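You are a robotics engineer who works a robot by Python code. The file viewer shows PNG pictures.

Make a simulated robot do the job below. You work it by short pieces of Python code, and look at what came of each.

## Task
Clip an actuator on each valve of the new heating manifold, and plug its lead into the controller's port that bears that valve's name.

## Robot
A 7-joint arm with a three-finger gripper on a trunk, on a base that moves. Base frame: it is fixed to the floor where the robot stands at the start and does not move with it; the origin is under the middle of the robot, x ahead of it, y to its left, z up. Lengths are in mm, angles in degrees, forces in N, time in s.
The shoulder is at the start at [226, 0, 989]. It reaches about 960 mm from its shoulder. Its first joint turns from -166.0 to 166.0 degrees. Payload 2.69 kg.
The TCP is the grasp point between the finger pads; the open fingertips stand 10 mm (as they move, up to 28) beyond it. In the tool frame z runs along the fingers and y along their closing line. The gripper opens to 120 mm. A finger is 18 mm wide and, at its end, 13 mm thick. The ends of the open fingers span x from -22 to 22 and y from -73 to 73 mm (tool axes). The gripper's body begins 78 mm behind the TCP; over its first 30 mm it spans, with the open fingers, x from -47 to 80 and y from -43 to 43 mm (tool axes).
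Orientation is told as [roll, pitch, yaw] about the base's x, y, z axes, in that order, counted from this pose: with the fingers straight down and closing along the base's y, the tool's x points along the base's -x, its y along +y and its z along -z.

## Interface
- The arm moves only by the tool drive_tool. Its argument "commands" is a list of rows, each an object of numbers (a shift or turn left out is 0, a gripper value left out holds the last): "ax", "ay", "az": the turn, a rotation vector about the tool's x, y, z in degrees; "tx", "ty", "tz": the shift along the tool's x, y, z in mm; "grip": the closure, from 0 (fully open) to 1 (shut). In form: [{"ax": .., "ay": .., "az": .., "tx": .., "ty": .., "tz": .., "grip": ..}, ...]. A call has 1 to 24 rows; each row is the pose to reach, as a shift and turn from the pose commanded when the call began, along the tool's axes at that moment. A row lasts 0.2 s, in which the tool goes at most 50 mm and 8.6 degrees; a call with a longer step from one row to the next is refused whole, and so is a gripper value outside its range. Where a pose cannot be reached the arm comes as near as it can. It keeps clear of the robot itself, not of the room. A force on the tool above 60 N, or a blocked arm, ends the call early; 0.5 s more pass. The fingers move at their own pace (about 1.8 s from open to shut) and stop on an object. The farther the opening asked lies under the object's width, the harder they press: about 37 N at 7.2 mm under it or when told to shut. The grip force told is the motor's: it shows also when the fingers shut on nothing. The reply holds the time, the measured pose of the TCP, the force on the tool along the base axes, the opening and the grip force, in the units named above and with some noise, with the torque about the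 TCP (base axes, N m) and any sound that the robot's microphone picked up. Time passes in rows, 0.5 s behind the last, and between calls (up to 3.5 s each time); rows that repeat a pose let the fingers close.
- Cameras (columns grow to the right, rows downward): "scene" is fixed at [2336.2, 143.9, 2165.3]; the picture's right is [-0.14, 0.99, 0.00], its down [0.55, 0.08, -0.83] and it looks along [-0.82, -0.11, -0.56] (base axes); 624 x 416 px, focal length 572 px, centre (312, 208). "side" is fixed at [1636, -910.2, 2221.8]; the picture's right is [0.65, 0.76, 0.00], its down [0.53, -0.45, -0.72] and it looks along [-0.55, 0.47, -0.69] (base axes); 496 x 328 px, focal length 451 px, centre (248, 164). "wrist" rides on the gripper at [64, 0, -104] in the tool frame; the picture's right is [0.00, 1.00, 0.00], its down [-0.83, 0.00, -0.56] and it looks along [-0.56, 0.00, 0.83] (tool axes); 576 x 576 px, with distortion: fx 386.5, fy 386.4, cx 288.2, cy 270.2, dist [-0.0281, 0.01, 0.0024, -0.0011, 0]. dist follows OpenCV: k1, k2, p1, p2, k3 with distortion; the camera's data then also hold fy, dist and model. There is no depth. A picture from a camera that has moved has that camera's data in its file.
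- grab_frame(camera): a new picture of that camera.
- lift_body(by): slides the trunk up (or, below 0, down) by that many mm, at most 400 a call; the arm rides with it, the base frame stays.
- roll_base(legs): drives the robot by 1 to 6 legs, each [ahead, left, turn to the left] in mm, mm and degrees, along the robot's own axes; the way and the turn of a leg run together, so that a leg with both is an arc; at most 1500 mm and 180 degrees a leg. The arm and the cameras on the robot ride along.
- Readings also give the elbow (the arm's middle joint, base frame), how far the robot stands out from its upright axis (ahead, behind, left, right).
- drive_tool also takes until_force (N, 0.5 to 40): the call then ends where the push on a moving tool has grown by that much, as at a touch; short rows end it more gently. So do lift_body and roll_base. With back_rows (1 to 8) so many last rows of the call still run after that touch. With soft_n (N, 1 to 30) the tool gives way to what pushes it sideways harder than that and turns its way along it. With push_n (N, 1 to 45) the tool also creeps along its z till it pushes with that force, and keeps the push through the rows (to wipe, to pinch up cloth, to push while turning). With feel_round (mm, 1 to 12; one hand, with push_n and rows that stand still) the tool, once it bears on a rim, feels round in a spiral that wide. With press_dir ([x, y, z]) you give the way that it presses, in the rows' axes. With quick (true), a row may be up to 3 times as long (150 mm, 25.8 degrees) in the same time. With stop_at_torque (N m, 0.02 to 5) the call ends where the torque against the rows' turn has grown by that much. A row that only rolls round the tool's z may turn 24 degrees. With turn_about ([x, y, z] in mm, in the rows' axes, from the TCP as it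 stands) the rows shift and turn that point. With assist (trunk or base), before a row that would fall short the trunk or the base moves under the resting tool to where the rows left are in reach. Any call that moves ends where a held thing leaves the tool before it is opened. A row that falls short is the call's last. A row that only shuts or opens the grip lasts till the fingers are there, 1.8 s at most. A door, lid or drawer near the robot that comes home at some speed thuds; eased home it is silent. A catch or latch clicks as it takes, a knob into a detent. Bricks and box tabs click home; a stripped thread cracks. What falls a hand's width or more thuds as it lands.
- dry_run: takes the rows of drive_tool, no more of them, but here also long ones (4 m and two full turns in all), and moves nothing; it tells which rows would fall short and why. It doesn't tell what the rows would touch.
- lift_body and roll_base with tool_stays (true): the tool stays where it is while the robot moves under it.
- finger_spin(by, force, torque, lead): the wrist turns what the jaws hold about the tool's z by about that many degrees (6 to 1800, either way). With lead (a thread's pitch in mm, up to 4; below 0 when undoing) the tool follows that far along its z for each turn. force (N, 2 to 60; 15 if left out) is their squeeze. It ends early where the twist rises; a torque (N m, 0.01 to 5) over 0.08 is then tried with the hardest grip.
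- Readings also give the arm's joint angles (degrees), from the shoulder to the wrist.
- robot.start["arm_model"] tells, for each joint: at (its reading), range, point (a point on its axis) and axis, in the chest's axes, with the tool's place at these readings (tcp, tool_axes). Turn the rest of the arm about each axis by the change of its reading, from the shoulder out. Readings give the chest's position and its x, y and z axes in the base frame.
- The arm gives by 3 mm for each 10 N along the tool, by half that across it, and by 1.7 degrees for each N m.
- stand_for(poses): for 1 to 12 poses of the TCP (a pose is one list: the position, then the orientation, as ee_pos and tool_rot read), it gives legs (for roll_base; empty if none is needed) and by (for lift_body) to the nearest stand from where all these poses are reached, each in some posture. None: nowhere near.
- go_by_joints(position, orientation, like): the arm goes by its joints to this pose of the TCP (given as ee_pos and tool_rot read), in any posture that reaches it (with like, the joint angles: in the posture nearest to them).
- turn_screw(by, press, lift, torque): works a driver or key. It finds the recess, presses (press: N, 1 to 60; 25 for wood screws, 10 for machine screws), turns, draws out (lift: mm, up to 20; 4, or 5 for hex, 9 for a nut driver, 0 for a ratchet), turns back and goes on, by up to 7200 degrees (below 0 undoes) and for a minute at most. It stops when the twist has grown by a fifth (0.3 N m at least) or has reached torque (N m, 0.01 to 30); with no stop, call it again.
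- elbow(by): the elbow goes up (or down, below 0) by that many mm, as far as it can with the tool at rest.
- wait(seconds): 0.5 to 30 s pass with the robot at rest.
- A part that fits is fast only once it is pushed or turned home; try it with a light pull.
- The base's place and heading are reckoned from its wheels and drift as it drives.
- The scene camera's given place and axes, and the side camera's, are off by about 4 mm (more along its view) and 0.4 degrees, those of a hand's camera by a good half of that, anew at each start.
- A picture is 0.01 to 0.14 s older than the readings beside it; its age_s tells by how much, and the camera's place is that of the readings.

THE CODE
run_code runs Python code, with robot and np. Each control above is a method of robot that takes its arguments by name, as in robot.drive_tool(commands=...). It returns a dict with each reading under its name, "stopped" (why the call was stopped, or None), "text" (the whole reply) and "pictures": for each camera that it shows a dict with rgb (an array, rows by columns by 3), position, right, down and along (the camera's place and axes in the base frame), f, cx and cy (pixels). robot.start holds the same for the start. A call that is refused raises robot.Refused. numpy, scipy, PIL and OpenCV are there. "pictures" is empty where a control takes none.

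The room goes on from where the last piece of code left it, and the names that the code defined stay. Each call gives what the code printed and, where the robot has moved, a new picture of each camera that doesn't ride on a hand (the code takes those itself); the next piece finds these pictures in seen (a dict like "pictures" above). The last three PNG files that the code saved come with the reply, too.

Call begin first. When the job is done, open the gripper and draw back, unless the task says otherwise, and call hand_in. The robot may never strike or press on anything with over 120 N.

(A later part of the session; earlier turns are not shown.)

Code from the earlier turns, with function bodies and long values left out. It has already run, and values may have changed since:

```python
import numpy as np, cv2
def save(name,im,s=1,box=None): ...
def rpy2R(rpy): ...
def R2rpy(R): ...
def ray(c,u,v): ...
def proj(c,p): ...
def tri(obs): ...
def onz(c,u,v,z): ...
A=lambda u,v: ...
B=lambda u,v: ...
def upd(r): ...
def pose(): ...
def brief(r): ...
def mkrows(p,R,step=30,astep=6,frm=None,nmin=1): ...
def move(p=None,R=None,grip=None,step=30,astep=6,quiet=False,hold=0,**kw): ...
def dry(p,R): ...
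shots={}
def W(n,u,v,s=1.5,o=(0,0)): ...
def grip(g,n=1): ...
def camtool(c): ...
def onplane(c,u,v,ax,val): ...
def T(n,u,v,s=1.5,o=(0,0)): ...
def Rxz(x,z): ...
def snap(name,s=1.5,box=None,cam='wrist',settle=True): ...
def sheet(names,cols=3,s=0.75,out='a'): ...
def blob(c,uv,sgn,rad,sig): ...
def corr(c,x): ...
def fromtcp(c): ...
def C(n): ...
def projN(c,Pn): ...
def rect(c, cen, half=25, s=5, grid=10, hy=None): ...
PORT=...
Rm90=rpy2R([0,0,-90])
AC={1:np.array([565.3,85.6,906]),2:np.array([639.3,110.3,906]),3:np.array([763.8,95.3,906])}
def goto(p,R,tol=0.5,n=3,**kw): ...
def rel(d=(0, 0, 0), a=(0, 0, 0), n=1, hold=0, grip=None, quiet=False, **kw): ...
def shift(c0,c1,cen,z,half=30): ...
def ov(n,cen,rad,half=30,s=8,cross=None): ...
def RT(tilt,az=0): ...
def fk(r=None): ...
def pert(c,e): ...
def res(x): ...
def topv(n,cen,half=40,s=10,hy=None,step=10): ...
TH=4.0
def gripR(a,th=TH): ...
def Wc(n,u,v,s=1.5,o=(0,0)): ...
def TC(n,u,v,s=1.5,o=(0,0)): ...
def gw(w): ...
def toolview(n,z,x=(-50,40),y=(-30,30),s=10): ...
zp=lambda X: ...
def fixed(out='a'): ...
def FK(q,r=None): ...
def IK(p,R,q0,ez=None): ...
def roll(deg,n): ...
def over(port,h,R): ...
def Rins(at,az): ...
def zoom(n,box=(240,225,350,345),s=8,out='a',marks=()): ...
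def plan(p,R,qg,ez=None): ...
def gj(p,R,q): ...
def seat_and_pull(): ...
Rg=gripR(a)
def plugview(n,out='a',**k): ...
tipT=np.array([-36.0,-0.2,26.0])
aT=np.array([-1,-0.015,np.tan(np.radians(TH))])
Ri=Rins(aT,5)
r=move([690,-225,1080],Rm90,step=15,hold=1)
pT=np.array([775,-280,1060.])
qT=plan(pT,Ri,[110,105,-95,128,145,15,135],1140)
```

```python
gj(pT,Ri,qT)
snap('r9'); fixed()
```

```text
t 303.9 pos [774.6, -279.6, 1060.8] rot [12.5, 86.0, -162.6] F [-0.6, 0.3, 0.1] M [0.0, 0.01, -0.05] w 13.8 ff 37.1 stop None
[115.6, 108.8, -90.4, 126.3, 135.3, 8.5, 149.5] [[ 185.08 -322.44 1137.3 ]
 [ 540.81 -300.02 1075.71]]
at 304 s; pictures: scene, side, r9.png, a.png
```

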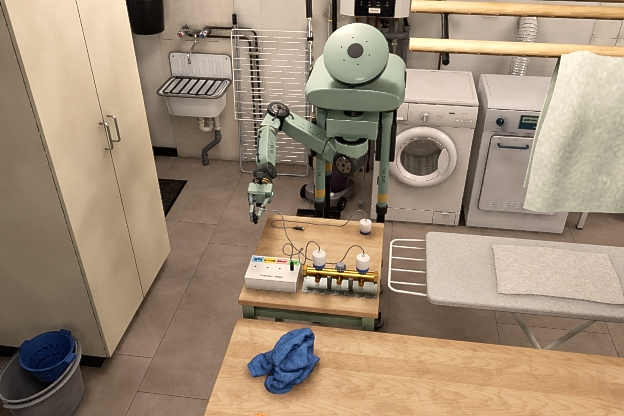

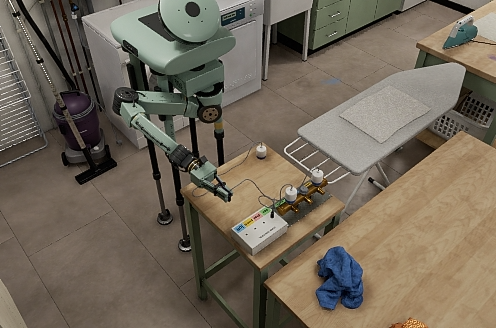

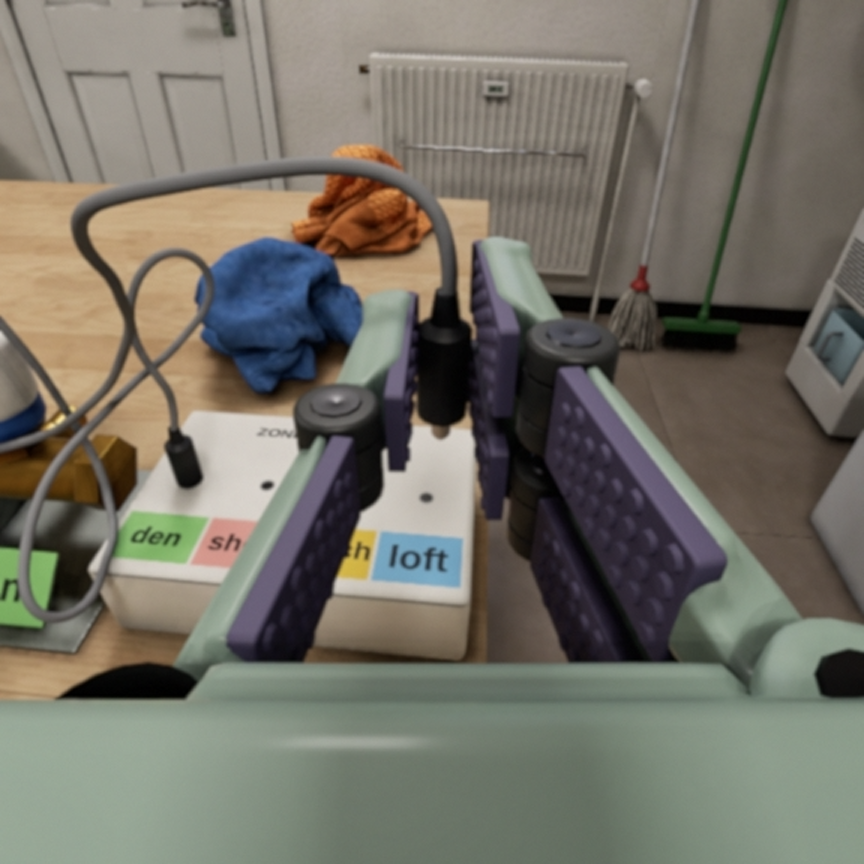

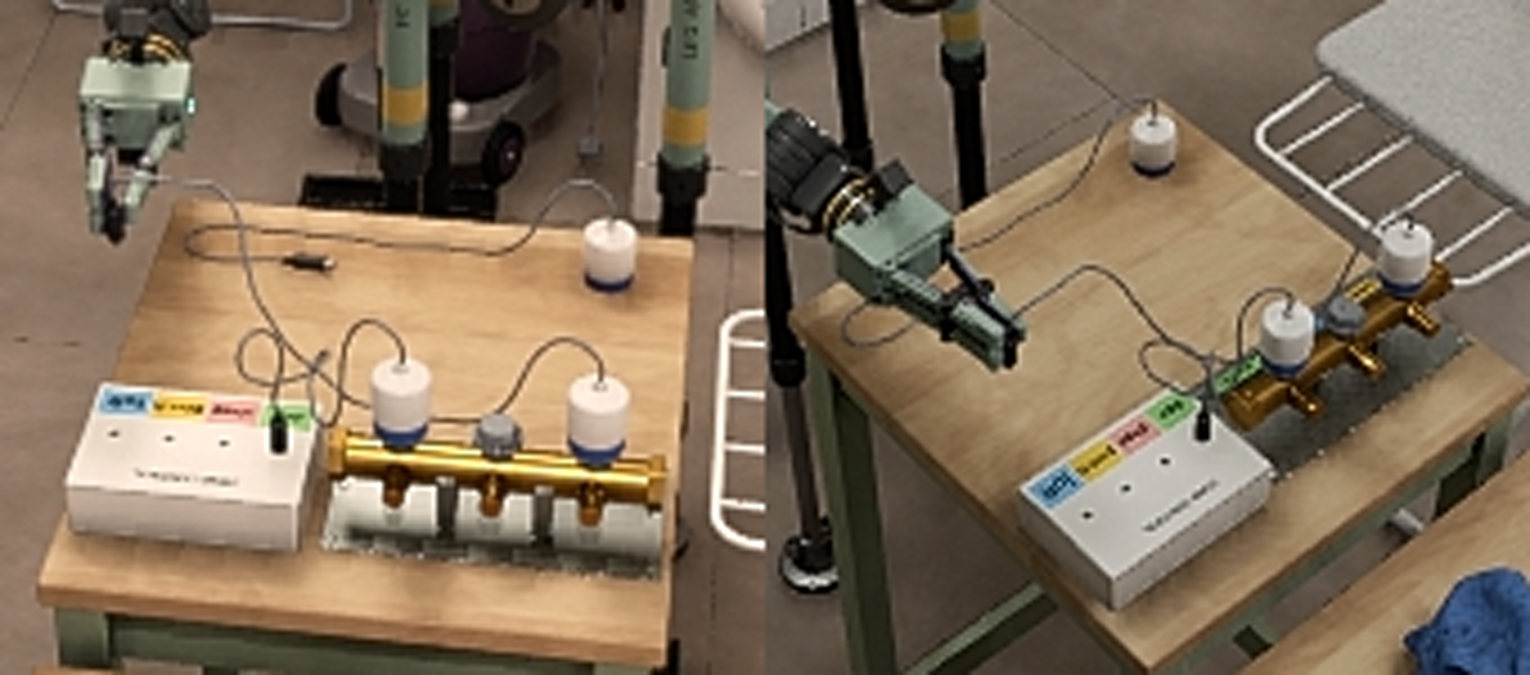

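```python
r=move([790,-245,985],Ri,step=15,quiet=True); print(r['joint angles'],fk()[[3,5]])
r=move(over('porch',28,Ri),Ri,step=12,quiet=True); print(r['joint angles'],fk()[[3,5]])
r=move(over('porch',11,Ri),Ri,step=6,hold=2,until_force=3); print(r['joint angles'],fk()[[3,5]])
def aim(n,port):
    c=shots[n]; cc=C(n); ct=camtool(cc); tp=c['tcp']+c['R']@tipT
    land=np.r_[tp[:2],PORT[port][2]]
    mk=[proj(ct,tipT),proj(cc,PORT[port]),proj(cc,land)]
    b=blob(cc,mk[1],-1,8,4.0); pw=onz(cc,*b[0],PORT[port][2])
    print('marks',mk,'blob',b,'h',tp[2]-PORT[port][2],'port seen - tip',pw-land)
    zoom(n,marks=mk); return pw-land
c=snap('r10'); d=aim('r10','porch'); fixed('b')
```

```text
[108.3, 108.4, -102.8, 129.8, 135.1, 21.7, 143.6] [[ 224.55 -337.38 1126.84]
 [ 555.6  -265.87  999.81]]
[94.6, 111.0, -106.9, 122.6, 141.7, 27.1, 141.8] [[ 306.28 -341.44 1140.17]
 [ 623.35 -247.04  993.88]]
t 309.1 pos [855.6, -227.1, 958.7] rot [12.7, 85.9, -162.3] F [-0.2, 0.1, -0.3] M [-0.01, 0.02, 0.01] w 13.8 ff 36.7 stop None
    mean force: [0.15, -0.04, -0.49] | joints allow a turn about the tool's z of: [60.0, -10.0]
[94.3, 108.5, -108.6, 122.7, 140.2, 28.0, 140.4] [[ 307.39 -346.46 1124.29]
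 [ 621.07 -246.19  974.64]]
marks [array([293.38, 293.39]), array([293.11, 309.76]), array([292.76, 311.18])] blob (array([295.35, 309.14]), np.float32(47.136795)) h 10.555816017204961 port seen - tip [ 1.43 -1.06  0.  ]
at 310 s; pictures: scene, side, r10.png, a.png, b.png
```

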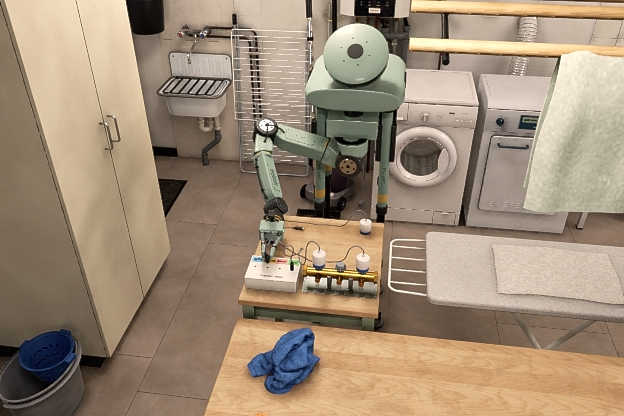

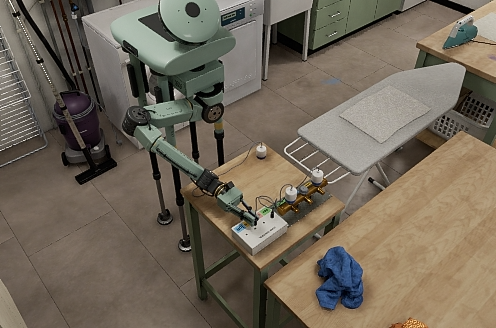

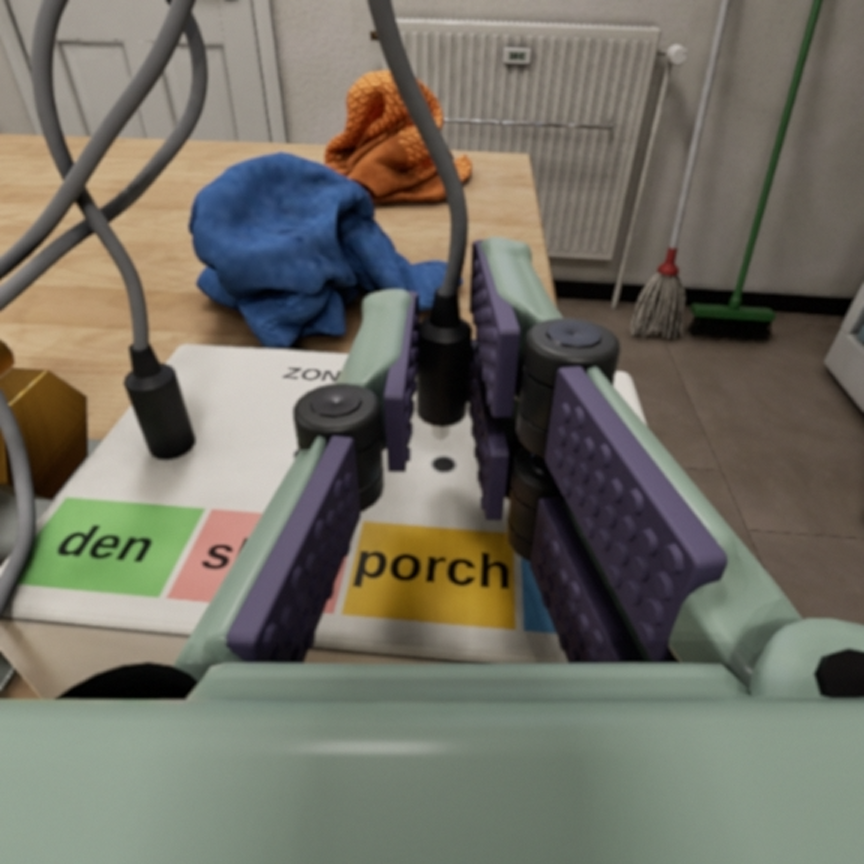

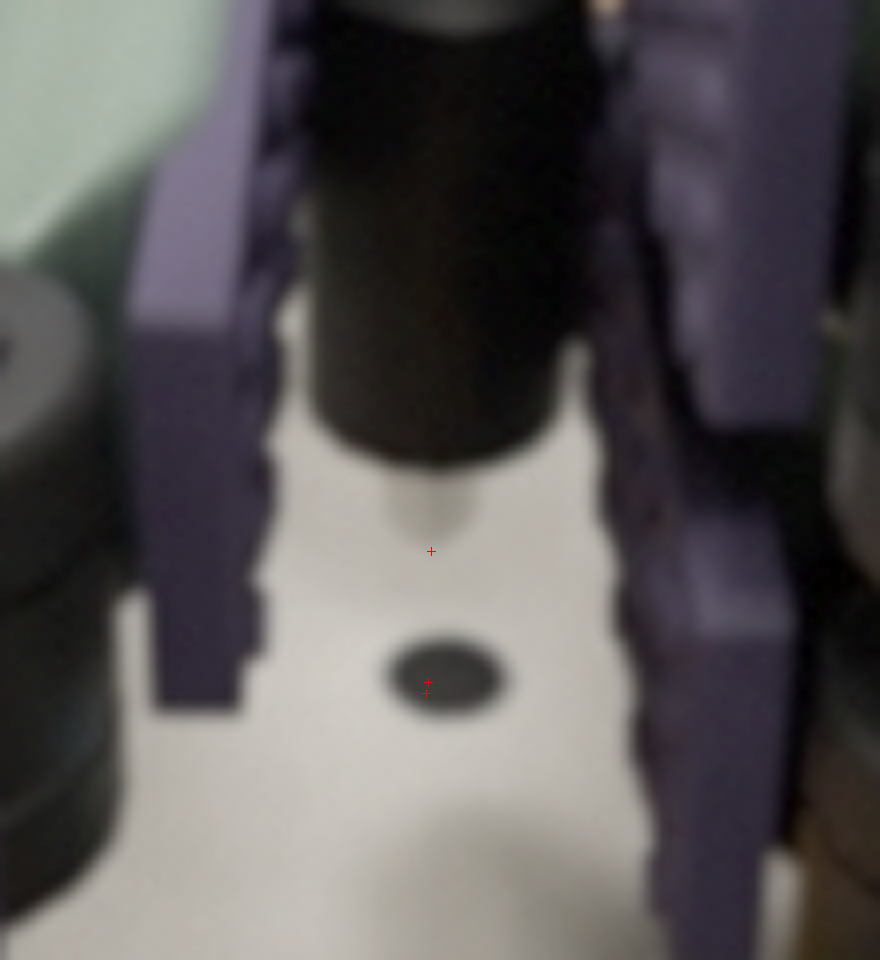

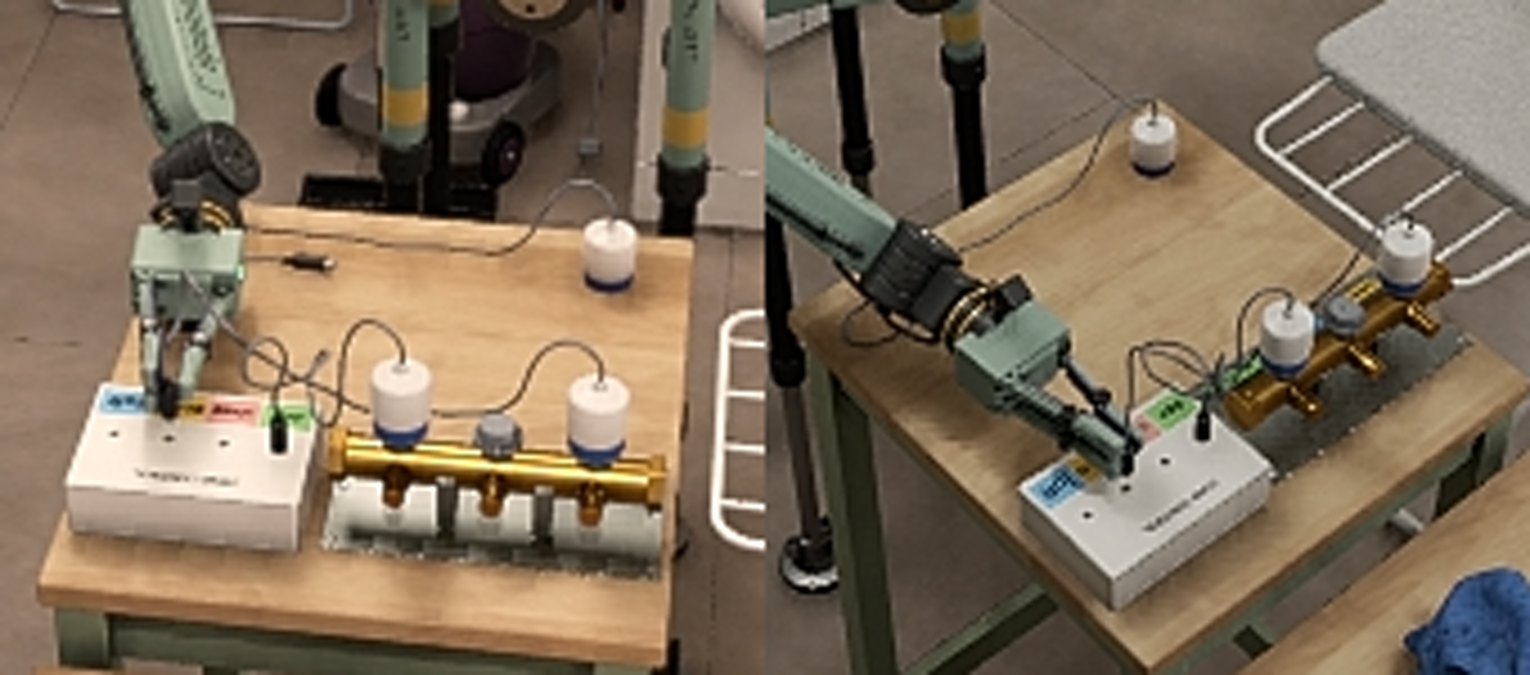

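```python
rel((0.9,-1.0,-6),n=5,hold=2)
c=snap('r11',0); d=aim('r11','porch'); im1=zoom('r11',out=None,s=6)
r=rel((0,0,-12),n=18,until_force=3)
c=snap('r12',0); im2=zoom('r12',out=None,s=6); save('a',np.hstack([im1,im2]))
print((c['tcp']+c['R']@tipT)-PORT['porch'])
```

```text
t 311.1 pos [856.7, -226.3, 952.7] rot [12.4, 86.0, -162.8] F [0.1, 0.2, -0.6] M [0.0, 0.0, 0.0] w 13.8 ff 36.9 stop None
    mean force: [0.08, -0.13, -0.16] | joints allow a turn about the tool's z of: [60.0, -10.0]
marks [array([293.38, 293.39]), array([295.08, 301.99]), array([293.1 , 301.58])] blob (array([293.29, 302.06]), np.float32(41.564667)) h 4.756496647794961 port seen - tip [-0.3  -0.11  0.  ]
t 314.9 pos [856.9, -227.6, 946.1] rot [12.7, 86.0, -162.4] F [1.7, 0.0, -1.1] M [-0.03, -0.1, 0.0] w 13.8 ff 36.9 stop stopped in row 14: the force on the tool changed by as much as was asked; the commanded pose now lies on the row's line, as far along as the tool got
    joints allow a turn about the tool's z of: [70.0, -20.0] | stopped in row 14: the force on the tool changed by as much as was asked; the commanded pose now lies on the row's line, as far along as the tool got
[ 0.34 -0.5  -1.8 ]
at 315 s; pictures: scene, side, a.png
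```

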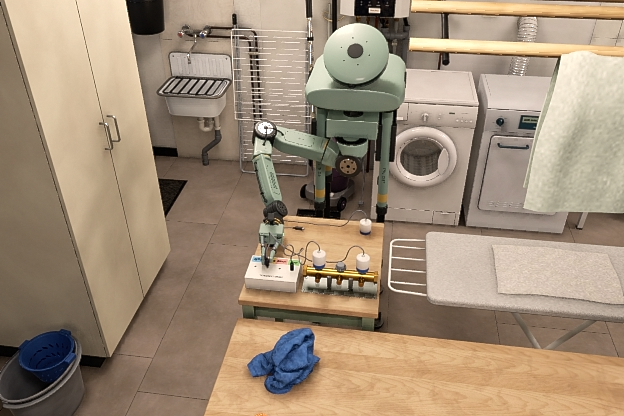

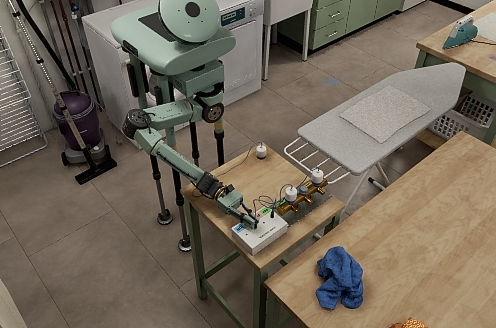

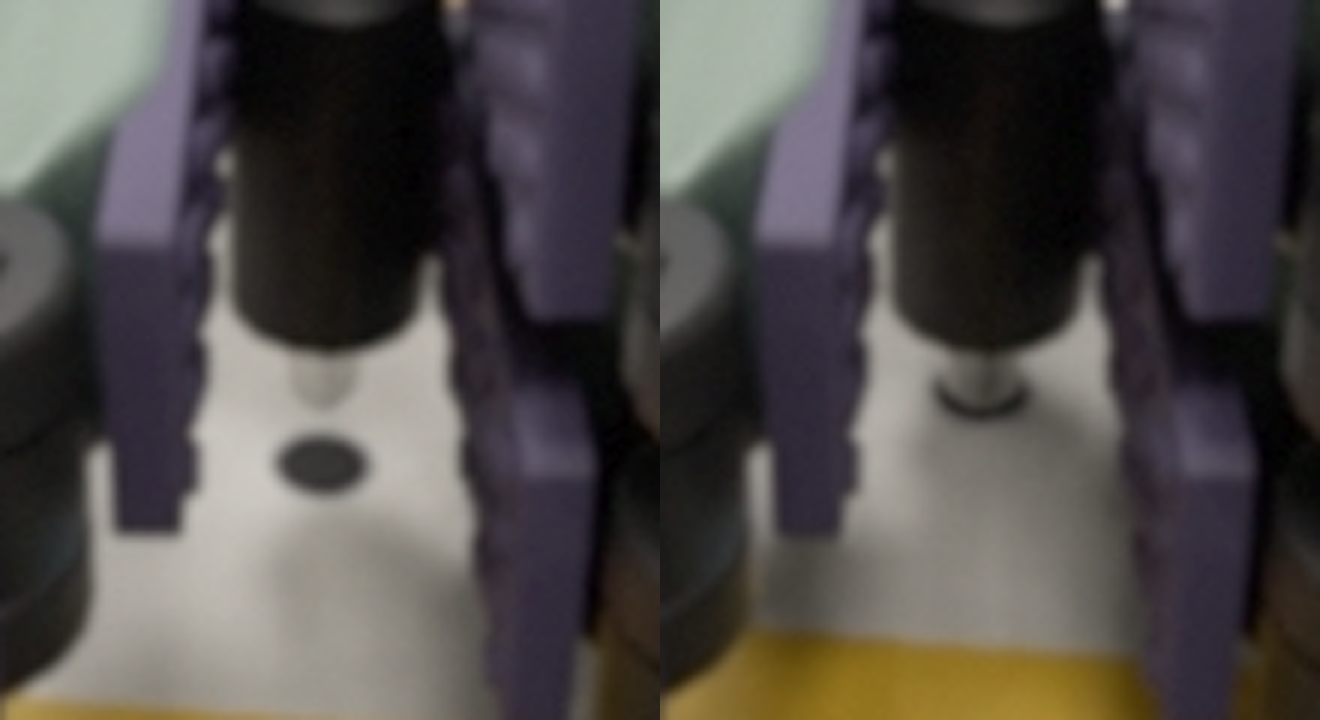

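```python
def push_home(nmax=10):
    for i in range(nmax):
        r=rel((0,0,-2),n=4,hold=2,quiet=True); f=np.array(r['mean force'])
        print(r['ee_pos'],f,r['moment'],r['stopped'],'SNAP' if 'heard' in r['text'] else '')
        if 'heard' in r['text'] or f[2]>20 or r['stopped'] or np.hypot(*f[:2])>7: break
    return r
rel((0.5,0,0),n=1,hold=2)
r=push_home()
c=snap('r13',0); zoom('r13',s=6); print((c['tcp']+c['R']@tipT)-PORT['porch'])
```

```text
t 316.1 pos [857.0, -227.8, 946.4] rot [10.6, 86.0, -164.2] F [1.1, 2.1, 0.5] M [0.1, 0.0, 0.04] w 13.8 ff 37.1 stop None
    mean force: [0.1, 1.17, 0.15] | joints allow a turn about the tool's z of: [70.0, -20.0]
[856.6, -227.2, 944.3] [0.18 0.53 2.22] [0.03, -0.05, 0.01] None 
[857.2, -227.9, 944.1] [0.01 0.07 4.22] [0.01, -0.14, -0.01] None 
[857.9, -227.2, 942.1] [0.19 0.67 6.45] [0.02, -0.16, 0.03] None 
[856.8, -226.8, 941.7] [ 0.14 -0.05  8.31] [0.02, -0.2, -0.01] None 
[857.6, -227.2, 941.4] [ 0.39  0.74 10.51] [0.03, -0.25, 0.01] None 
[857.4, -228.9, 939.7] [-0.04  0.26 11.93] [0.06, -0.29, -0.01] None 
[856.7, -228.1, 936.0] [0.33 1.1  9.78] [0.0, -0.24, 0.02] None SNAP
[  0.61  -0.96 -11.87]
at 326 s; pictures: scene, side, a.png
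```

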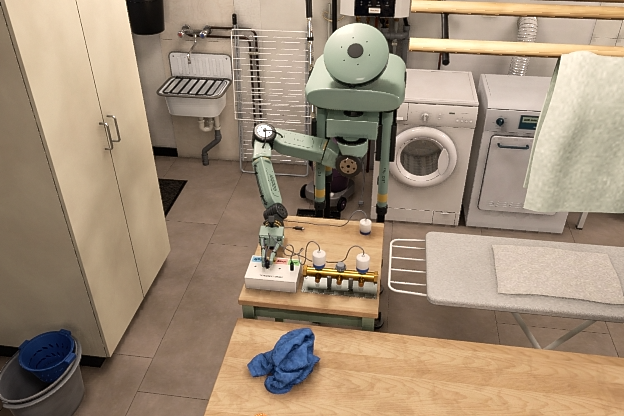

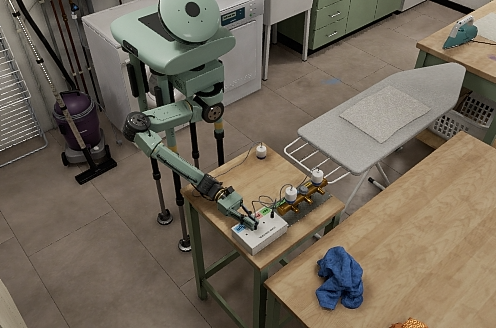

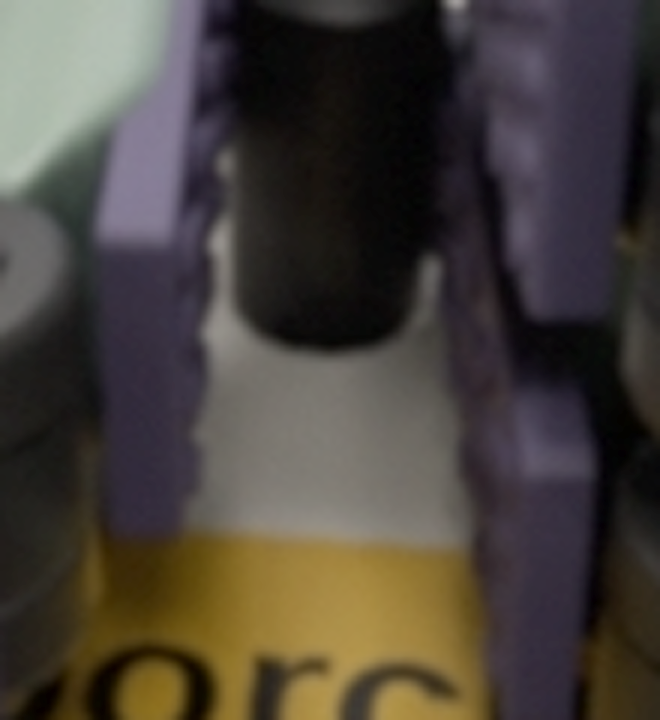

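```python
def finish_plug():
    r=rel((0,0,-2),n=4,hold=2)
    r=rel((0,0,5),n=6,hold=2)
    for i in range(7):
        r=rel((0,0,0.9),n=2,hold=3,quiet=True); print(r['ee_pos'],r['mean force'],r['stopped'],'heard' in r['text'])
        if r['mean force'][2]<-3.0: break
    r=rel((0,0,-1.5),n=2,hold=2)
finish_plug()
grip(gw(24),3)
R=pose()[1]
rel((0,0,4),n=2,quiet=True)
r=rel(-R[:,2]*50,n=8,until_force=4)
snap('r14'); fixed()
```

```text
t 327.0 pos [856.6, -228.1, 935.9] rot [19.7, 86.7, -155.4] F [0.1, 0.8, 15.3] M [0.03, -0.25, 0.04] w 13.8 ff 37.0 stop None
    mean force: [-0.19, 0.45, 14.33] | joints allow a turn about the tool's z of: [70.0, -30.0]
t 328.7 pos [856.9, -228.1, 936.0] rot [15.0, 86.2, -160.1] F [3.6, 0.7, 4.9] M [-0.03, -0.2, 0.01] w 13.8 ff 37.4 stop None
    mean force: [3.15, 0.25, 4.74] | joints allow a turn about the tool's z of: [70.0, -20.0]
[856.9, -228.2, 936.1] [3.22, 0.57, 3.14] None False
[857.0, -228.2, 936.2] [3.19, 0.27, 1.41] None False
[857.0, -228.2, 936.2] [2.93, 0.34, -0.78] None False
[857.1, -228.3, 936.3] [2.21, 1.7, -2.69] None False
[857.1, -228.2, 936.3] [2.75, 0.34, -3.06] None False
t 335.1 pos [857.1, -228.2, 936.3] rot [10.9, 85.8, -164.1] F [3.2, -0.2, -0.3] M [-0.02, -0.02, 0.04] w 13.8 ff 36.7 stop None
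    mean force: [2.56, 0.15, -0.63] | joints allow a turn about the tool's z of: [70.0, -20.0]
t 336.1 pos [855.5, -227.9, 936.8] rot [10.8, 85.8, -164.2] F [-0.2, -0.1, -0.2] M [0.0, 0.02, -0.02] w 24.2 ff 0.0 stop None
    mean force: [0.28, -0.13, -0.08] | joints allow a turn about the tool's z of: [70.0, -20.0]
t 339.2 pos [807.8, -233.7, 944.3] rot [10.8, 85.8, -164.2] F [-0.2, -0.2, -0.1] M [0.0, -0.03, -0.01] w 24.2 ff 0.1 stop None
    joints allow a turn about the tool's z of: [70.0, -20.0]
at 340 s; pictures: scene, side, r14.png, a.png
```

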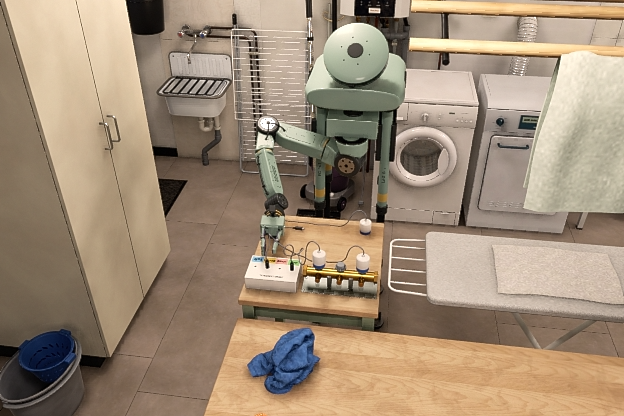

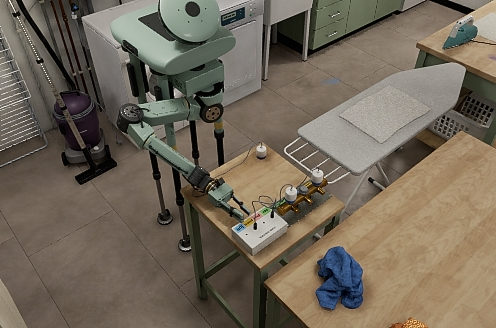

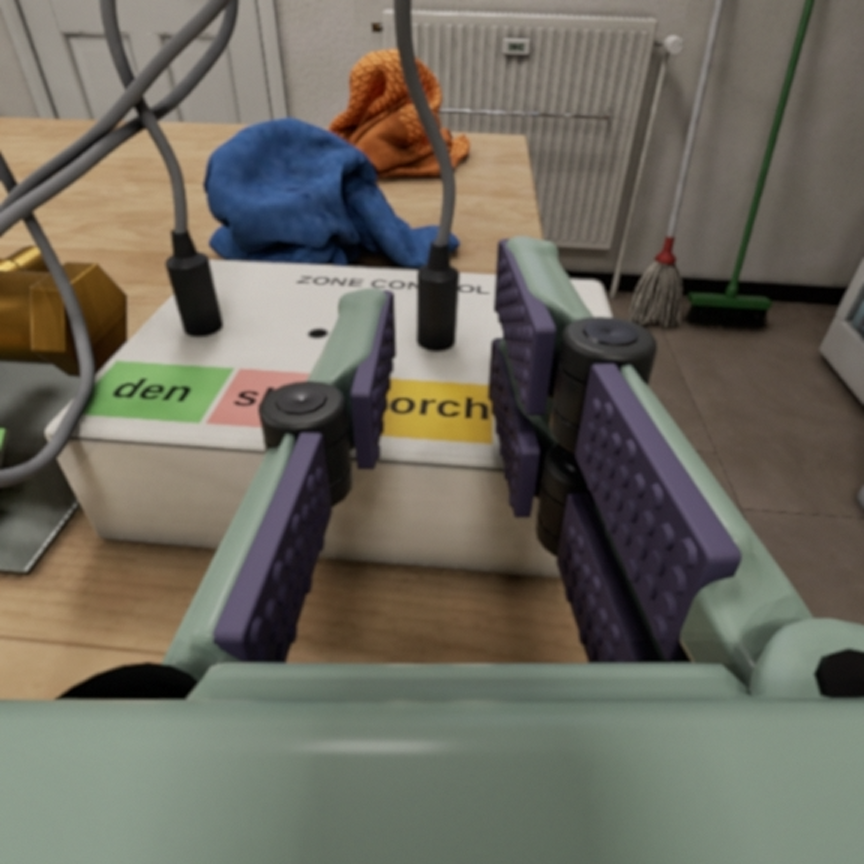

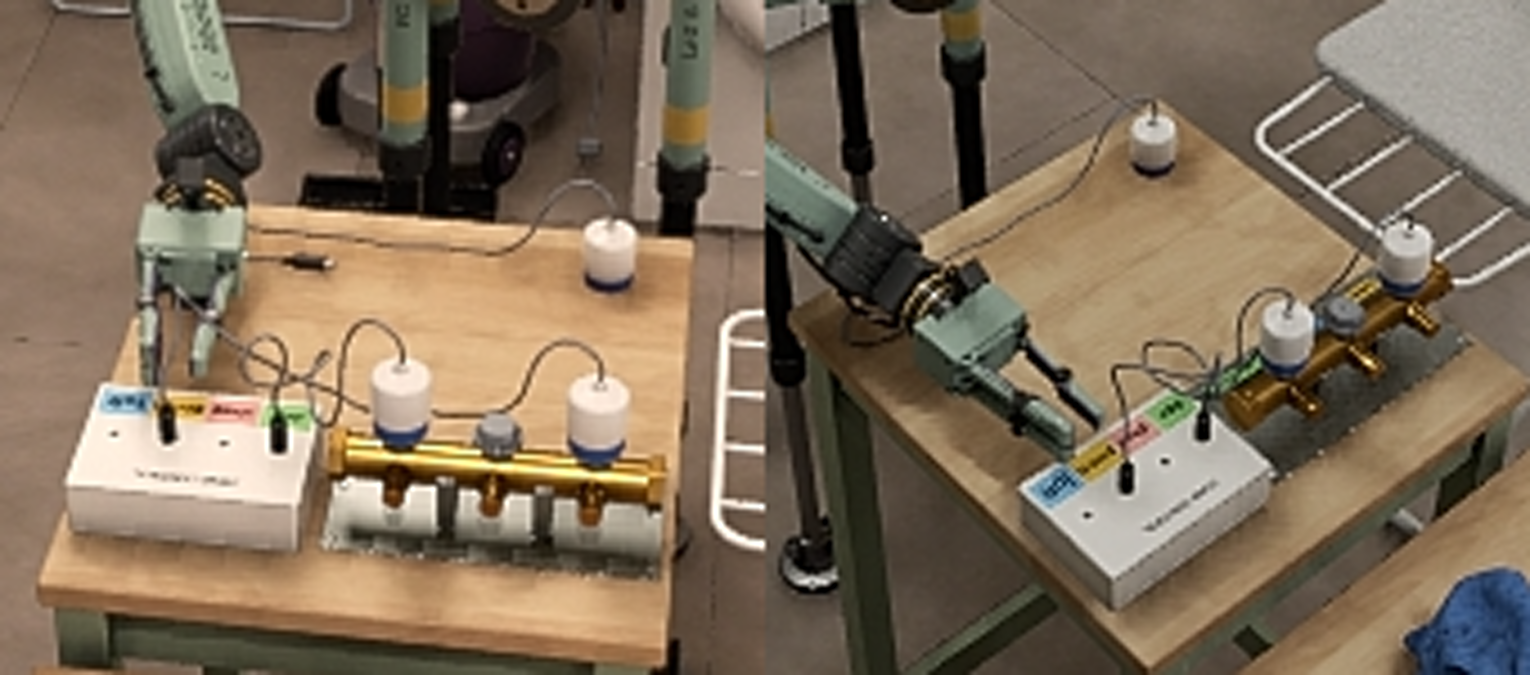

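```python
R=pose()[1]
r=move([770,-285,965],R,step=15,quiet=True); print(r['joint angles'],fk()[[3,5]])
r=move([765,-300,1085],R,step=15); print(r['joint angles'],fk()[[3,5]])
qT=plan([660,-230,1085],rpy2R([0,0,-70]),[75,110,-70,100,115,-110,100])
for yaw in (-90,-75,-60):
    for z in (898,1014): print(yaw,z,*IK(np.array([565.3,85.6,z]),rpy2R([0,0,yaw]),np.array([55,112,-70,130,118,-88,165.])))
```

```text
[114.2, 99.0, -101.1, 126.6, 123.4, 12.0, 147.5] [[ 186.12 -338.67 1072.47]
 [ 535.25 -304.29  984.33]]
t 343.3 pos [764.4, -301.0, 1082.7] rot [10.6, 85.8, -164.3] F [0.7, 0.1, -0.5] M [0.0, 0.01, 0.05] w 24.2 ff 0.1 stop None
    joints allow a turn about the tool's z of: [50.0, -70.0]
[117.9, 105.7, -85.5, 123.4, 131.0, 0.9, 153.8] [[ 170.   -321.37 1122.87]
 [ 531.08 -321.32 1101.39]]
[  86.57  109.7   -60.46   99.22  116.42 -113.84   93.54] 0.0 [ 351.31 -330.01 1160.53]
   0.0 tcp [ 765. -301. 1085.] elbow [ 170. -321. 1123.] wrist [ 531. -321. 1101.] z [ 0.99  0.09 -0.07]
   0.17 tcp [ 779. -259. 1064.] elbow [ 200. -330. 1129.] wrist [ 562. -314. 1136.] z [ 0.92  0.23 -0.31]
   0.33 tcp [ 775. -230. 1047.] elbow [ 231. -336. 1136.] wrist [ 589. -303. 1172.] z [ 0.79  0.31 -0.53]
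   0.5 tcp [ 758. -215. 1038.] elbow [ 262. -339. 1142.] wrist [ 613. -288. 1209.] z [ 0.61  0.31 -0.73]
   0.67 tcp [ 731. -213. 1040.] elbow [ 292. -338. 1148.] wrist [ 633. -270. 1247.] z [ 0.41  0.24 -0.88]
   0.83 tcp [ 698. -219. 1056.] elbow [ 322. -336. 1154.] wrist [ 649. -250. 1284.] z [ 0.21  0.13 -0.97]
   1.0 tcp [ 660. -230. 1085.] elbow [ 351. -330. 1161.] wrist [ 660. -230. 1320.] z [-0. -0. -1.]
-90 898 [ 61.11 116.   -74.41 142.4  117.92 -78.48 172.  ] 4.695328594643913e-05 [ 484.83 -262.71 1189.1 ]
-90 1014 [ 60.86 115.4  -56.34 131.81 130.99 -95.02 170.59] 2.2466034381848983e-05 [ 480.65 -261.9  1194.85]
-75 898 [ 58.51 107.87 -72.5  142.39 114.52 -86.08 160.77] 1.608972163452648e-05 [ 506.72 -271.28 1143.38]
-75 1014 [ 58.48 112.18 -55.56 131.81 129.53 -97.98 158.11] 2.2248563379743194e-05 [ 495.88 -262.04 1177.14]
-60 898 [ 57.62 105.24 -71.81 142.39 113.52 -88.61 146.9 ] 2.684265390796215e-05 [ 513.5  -272.42 1128.07]
-60 1014 [  56.17  109.07  -54.68  131.8   128.23 -100.94  145.52] 2.967488733636947e-05 [ 510.4  -260.55 1159.66]
at 343 s; pictures: scene, side
```

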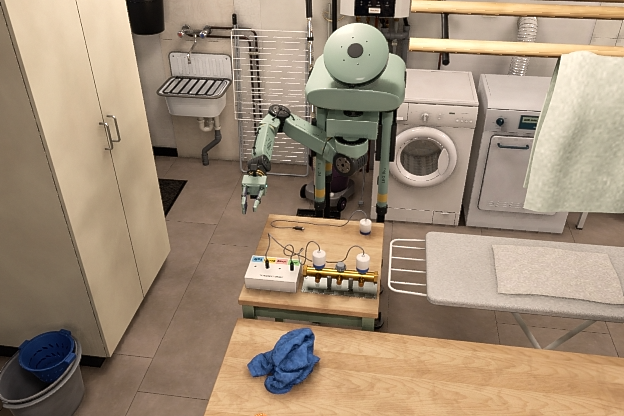

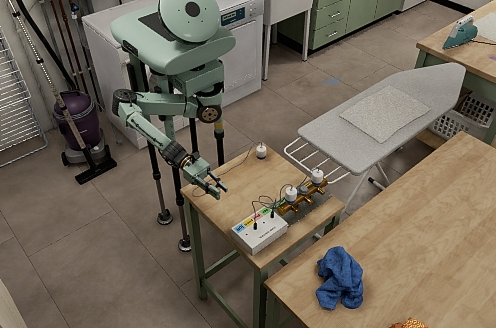

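```python
S=seen
print('apex',*tri([(S['scene'],267.5,233.0),(S['side'],252.5,201.5)]),'plug ref',*tri([(S['scene'],267,266),(S['side'],255,227)]))
gj([660,-230,1085],rpy2R([0,0,-70]),qT)
R75=rpy2R([0,0,-75])
r=move([620,0,1070],R75,grip=gw(64),quiet=True); print(r['joint angles'],fk()[[3,5]])
r=move([AC[1][0],AC[1][1],1030],R75); print(r['joint angles'],fk()[[3,5]])
r=move([AC[1][0],AC[1][1],965],R75,step=20,hold=2); print(r['joint angles'],fk()[[3,5]])
c=snap('u0')
save('a',ov('u0',np.r_[c['tcp'][:2],909],21.25,30,12))
```

```text
apex [ 845.47 -215.17 1031.35] [6.5 6.5] plug ref [ 864.25 -218.08  906.03] [5.26 5.26]
t 346.4 pos [660.2, -230.0, 1085.8] rot [0.1, 0.1, -70.1] F [-0.6, 0.3, -0.6] M [0.01, 0.01, -0.01] w 24.2 ff 0.1 stop None
[87.0, 110.7, -61.0, 99.0, 117.3, -113.0, 93.1] [[ 348.14 -328.82 1163.87]
 [ 659.3  -230.66 1320.04]]
[71.0, 116.4, -55.4, 119.0, 130.6, -103.6, 136.0] [[ 430.67 -287.09 1199.35]
 [ 620.08    2.63 1304.37]]
t 349.6 pos [565.0, 85.6, 1029.3] rot [0.0, 0.0, -75.4] F [-0.3, -0.6, -1.0] M [0.02, 0.02, 0.02] w 64.4 ff 0.1 stop None
    joints allow a turn about the tool's z of: [20.0, -340.0]
[61.2, 116.8, -54.8, 130.1, 132.8, -95.9, 155.1] [[ 476.39 -258.25 1203.73]
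 [ 564.68   87.18 1264.78]]
t 350.8 pos [564.9, 86.5, 966.3] rot [0.1, 0.3, -74.9] F [0.8, -0.1, 0.3] M [-0.03, 0.0, 0.01] w 64.4 ff 0.0 stop None
    mean force: [-0.02, 0.38, -0.92] | joints allow a turn about the tool's z of: [20.0, -340.0]
[60.7, 113.7, -62.7, 136.8, 125.6, -89.5, 156.6] [[ 486.01 -264.9  1182.96]
 [ 565.81   87.42 1201.52]]
at 351 s; pictures: scene, side, u0.png, a.png
```

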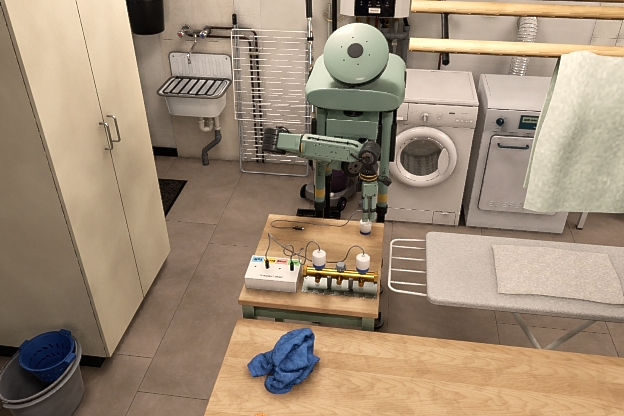

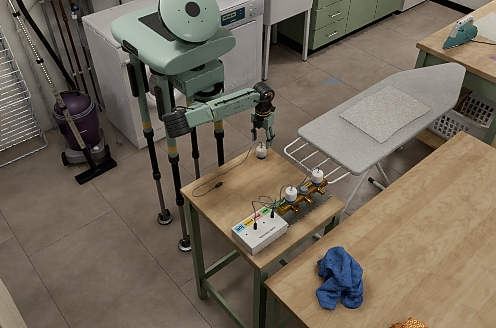

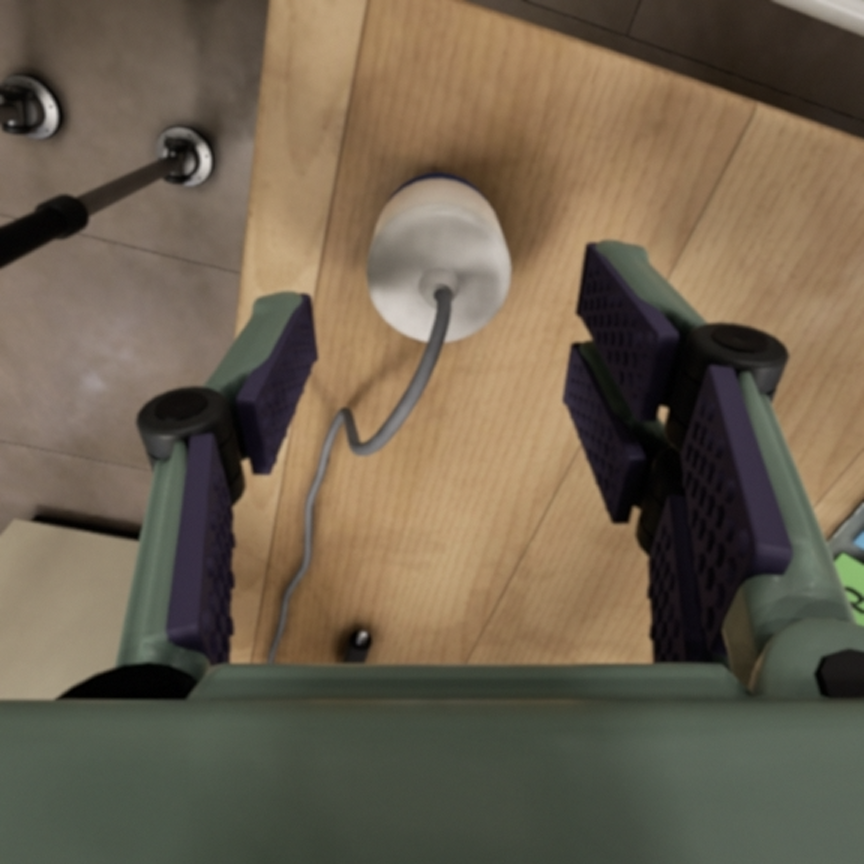

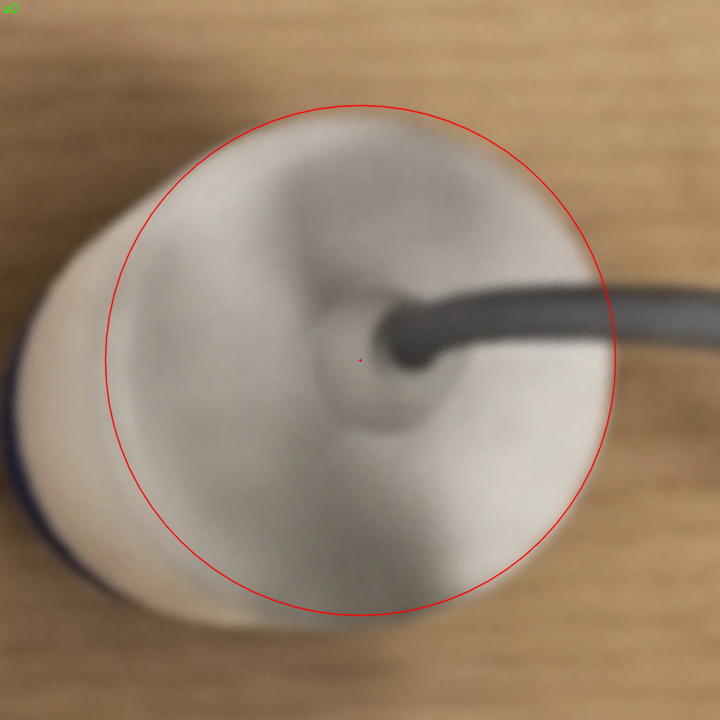

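```python
rel((-0.9,0.4,-25),n=3,hold=1)
r=rel((0,0,-42.5),n=6,hold=1,until_force=5); print(r['joint angles'],fk()[[3,5]])
if not r['stopped']:
    grip(0.60,2); grip(1.0,3)
    c=snap('u1',0)
    rel((0,0,60),n=4)
    r=move([640,60,1030],R75,step=15,quiet=True)
    r=move([770,22,1070],Rm90,step=15,hold=1); print(r['joint angles'],fk()[[3,5]])
    snap('u2'); fixed()
```

```text
t 352.3 pos [564.1, 86.1, 940.5] rot [0.1, 0.2, -74.9] F [0.3, -1.3, 0.2] M [0.01, -0.01, -0.01] w 64.4 ff 0.1 stop None
    joints allow a turn about the tool's z of: [20.0, -340.0]
t 354.5 pos [563.1, 88.0, 898.1] rot [0.1, 0.3, -74.9] F [-0.1, 0.7, 0.2] M [0.0, -0.02, 0.02] w 64.4 ff 0.1 stop None
    joints allow a turn about the tool's z of: [20.0, -340.0]
[59.3, 111.0, -73.2, 142.4, 115.9, -83.0, 159.5] [[ 499.31 -266.96 1161.85]
 [ 564.58   87.75 1134.19]]
t 355.2 pos [563.1, 88.1, 898.0] rot [0.1, 0.3, -74.9] F [0.1, -0.7, -0.2] M [0.02, -0.02, 0.01] w 48.0 ff 0.2 stop None
    mean force: [-0.07, -0.11, -0.07] | joints allow a turn about the tool's z of: [20.0, -340.0]
t 356.6 pos [563.0, 88.0, 898.1] rot [0.0, 0.3, -74.9] F [0.2, -0.1, 0.4] M [-0.02, -0.01, -0.01] w 43.4 ff 34.4 stop None
    mean force: [-0.09, 0.06, 0.03] | joints allow a turn about the tool's z of: [20.0, -340.0]
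t 358.4 pos [563.0, 86.6, 958.6] rot [0.0, 0.3, -74.9] F [-0.2, 0.4, -0.8] M [0.01, -0.01, 0.03] w 43.4 ff 34.8 stop None
    joints allow a turn about the tool's z of: [20.0, -340.0]
t 363.1 pos [770.4, 21.7, 1071.0] rot [0.4, -0.2, -89.9] F [1.6, 0.3, -0.4] M [0.02, 0.01, 0.01] w 43.4 ff 35.4 stop None
    joints allow a turn about the tool's z of: [30.0, -310.0]
[50.9, 117.9, -72.1, 92.9, 119.2, -104.2, 140.0] [[ 523.6  -222.06 1200.52]
 [ 767.32   23.27 1306.61]]
at 364 s; pictures: scene, side, u2.png, a.png
```

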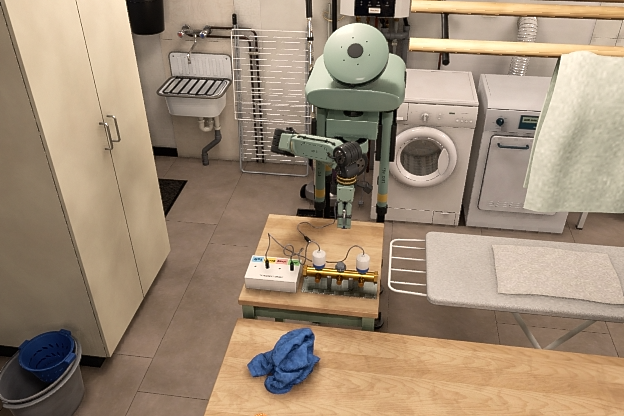

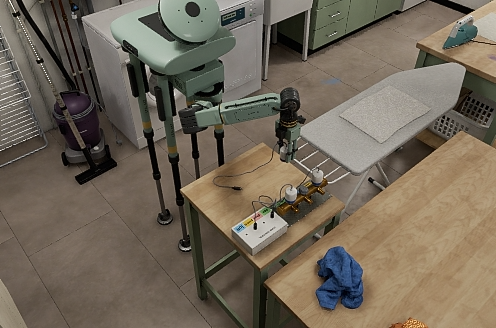

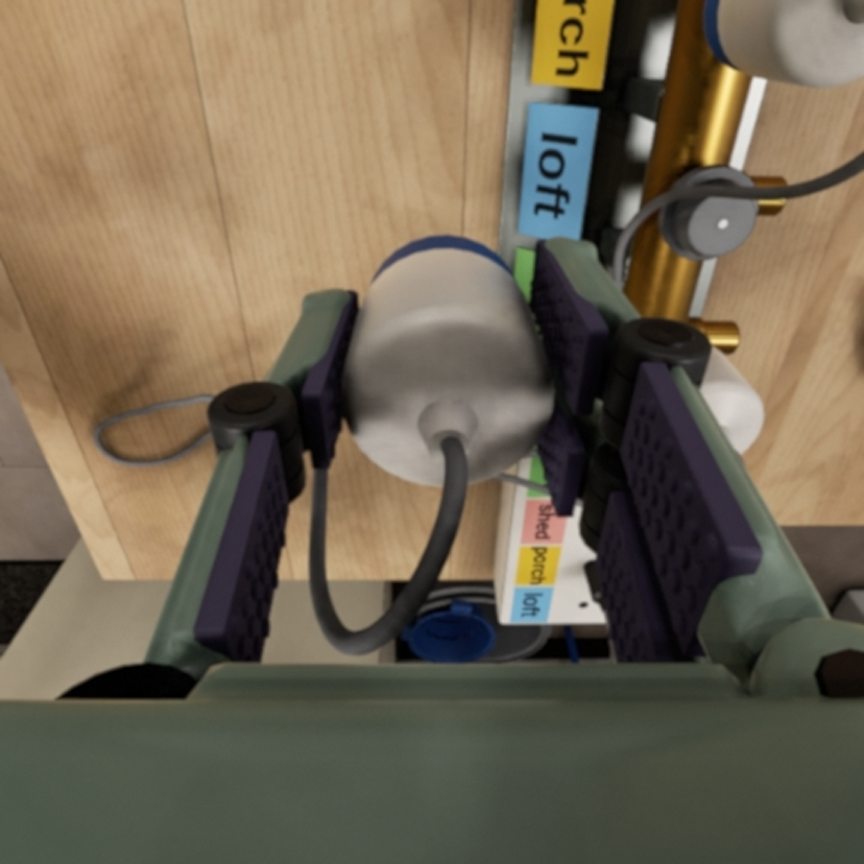

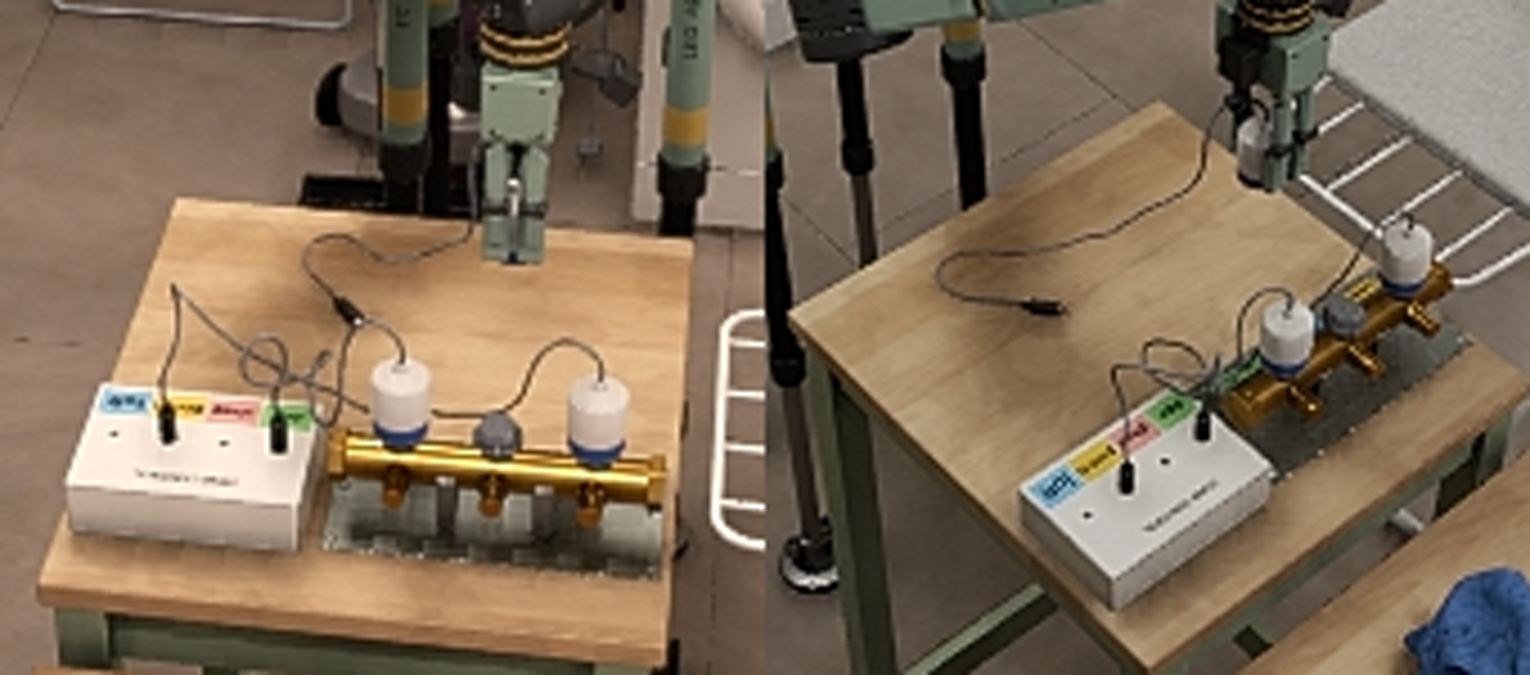

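```python
r=move([800,10,1095],Rm90,step=15,quiet=True)
r=move([880,0,1095],Rm90,step=12,hold=2); print(r['joint angles'],fk()[[3,5]])
c=snap('u3'); save('a',topv('u3',[870,25,953],55,7)); fixed('b')
```

```text
t 366.6 pos [880.4, -0.5, 1094.0] rot [-0.1, -0.2, -89.8] F [-0.3, -0.1, -1.1] M [0.01, 0.01, -0.02] w 43.4 ff 34.8 stop None
    mean force: [0.34, -0.37, -0.87] | joints allow a turn about the tool's z of: [50.0, -290.0]
[34.2, 117.8, -81.6, 60.7, 111.2, -110.2, 122.0] [[ 580.82 -148.68 1194.98]
 [ 880.59    2.33 1329.81]]
at 367 s; pictures: scene, side, u3.png, a.png, b.png
```

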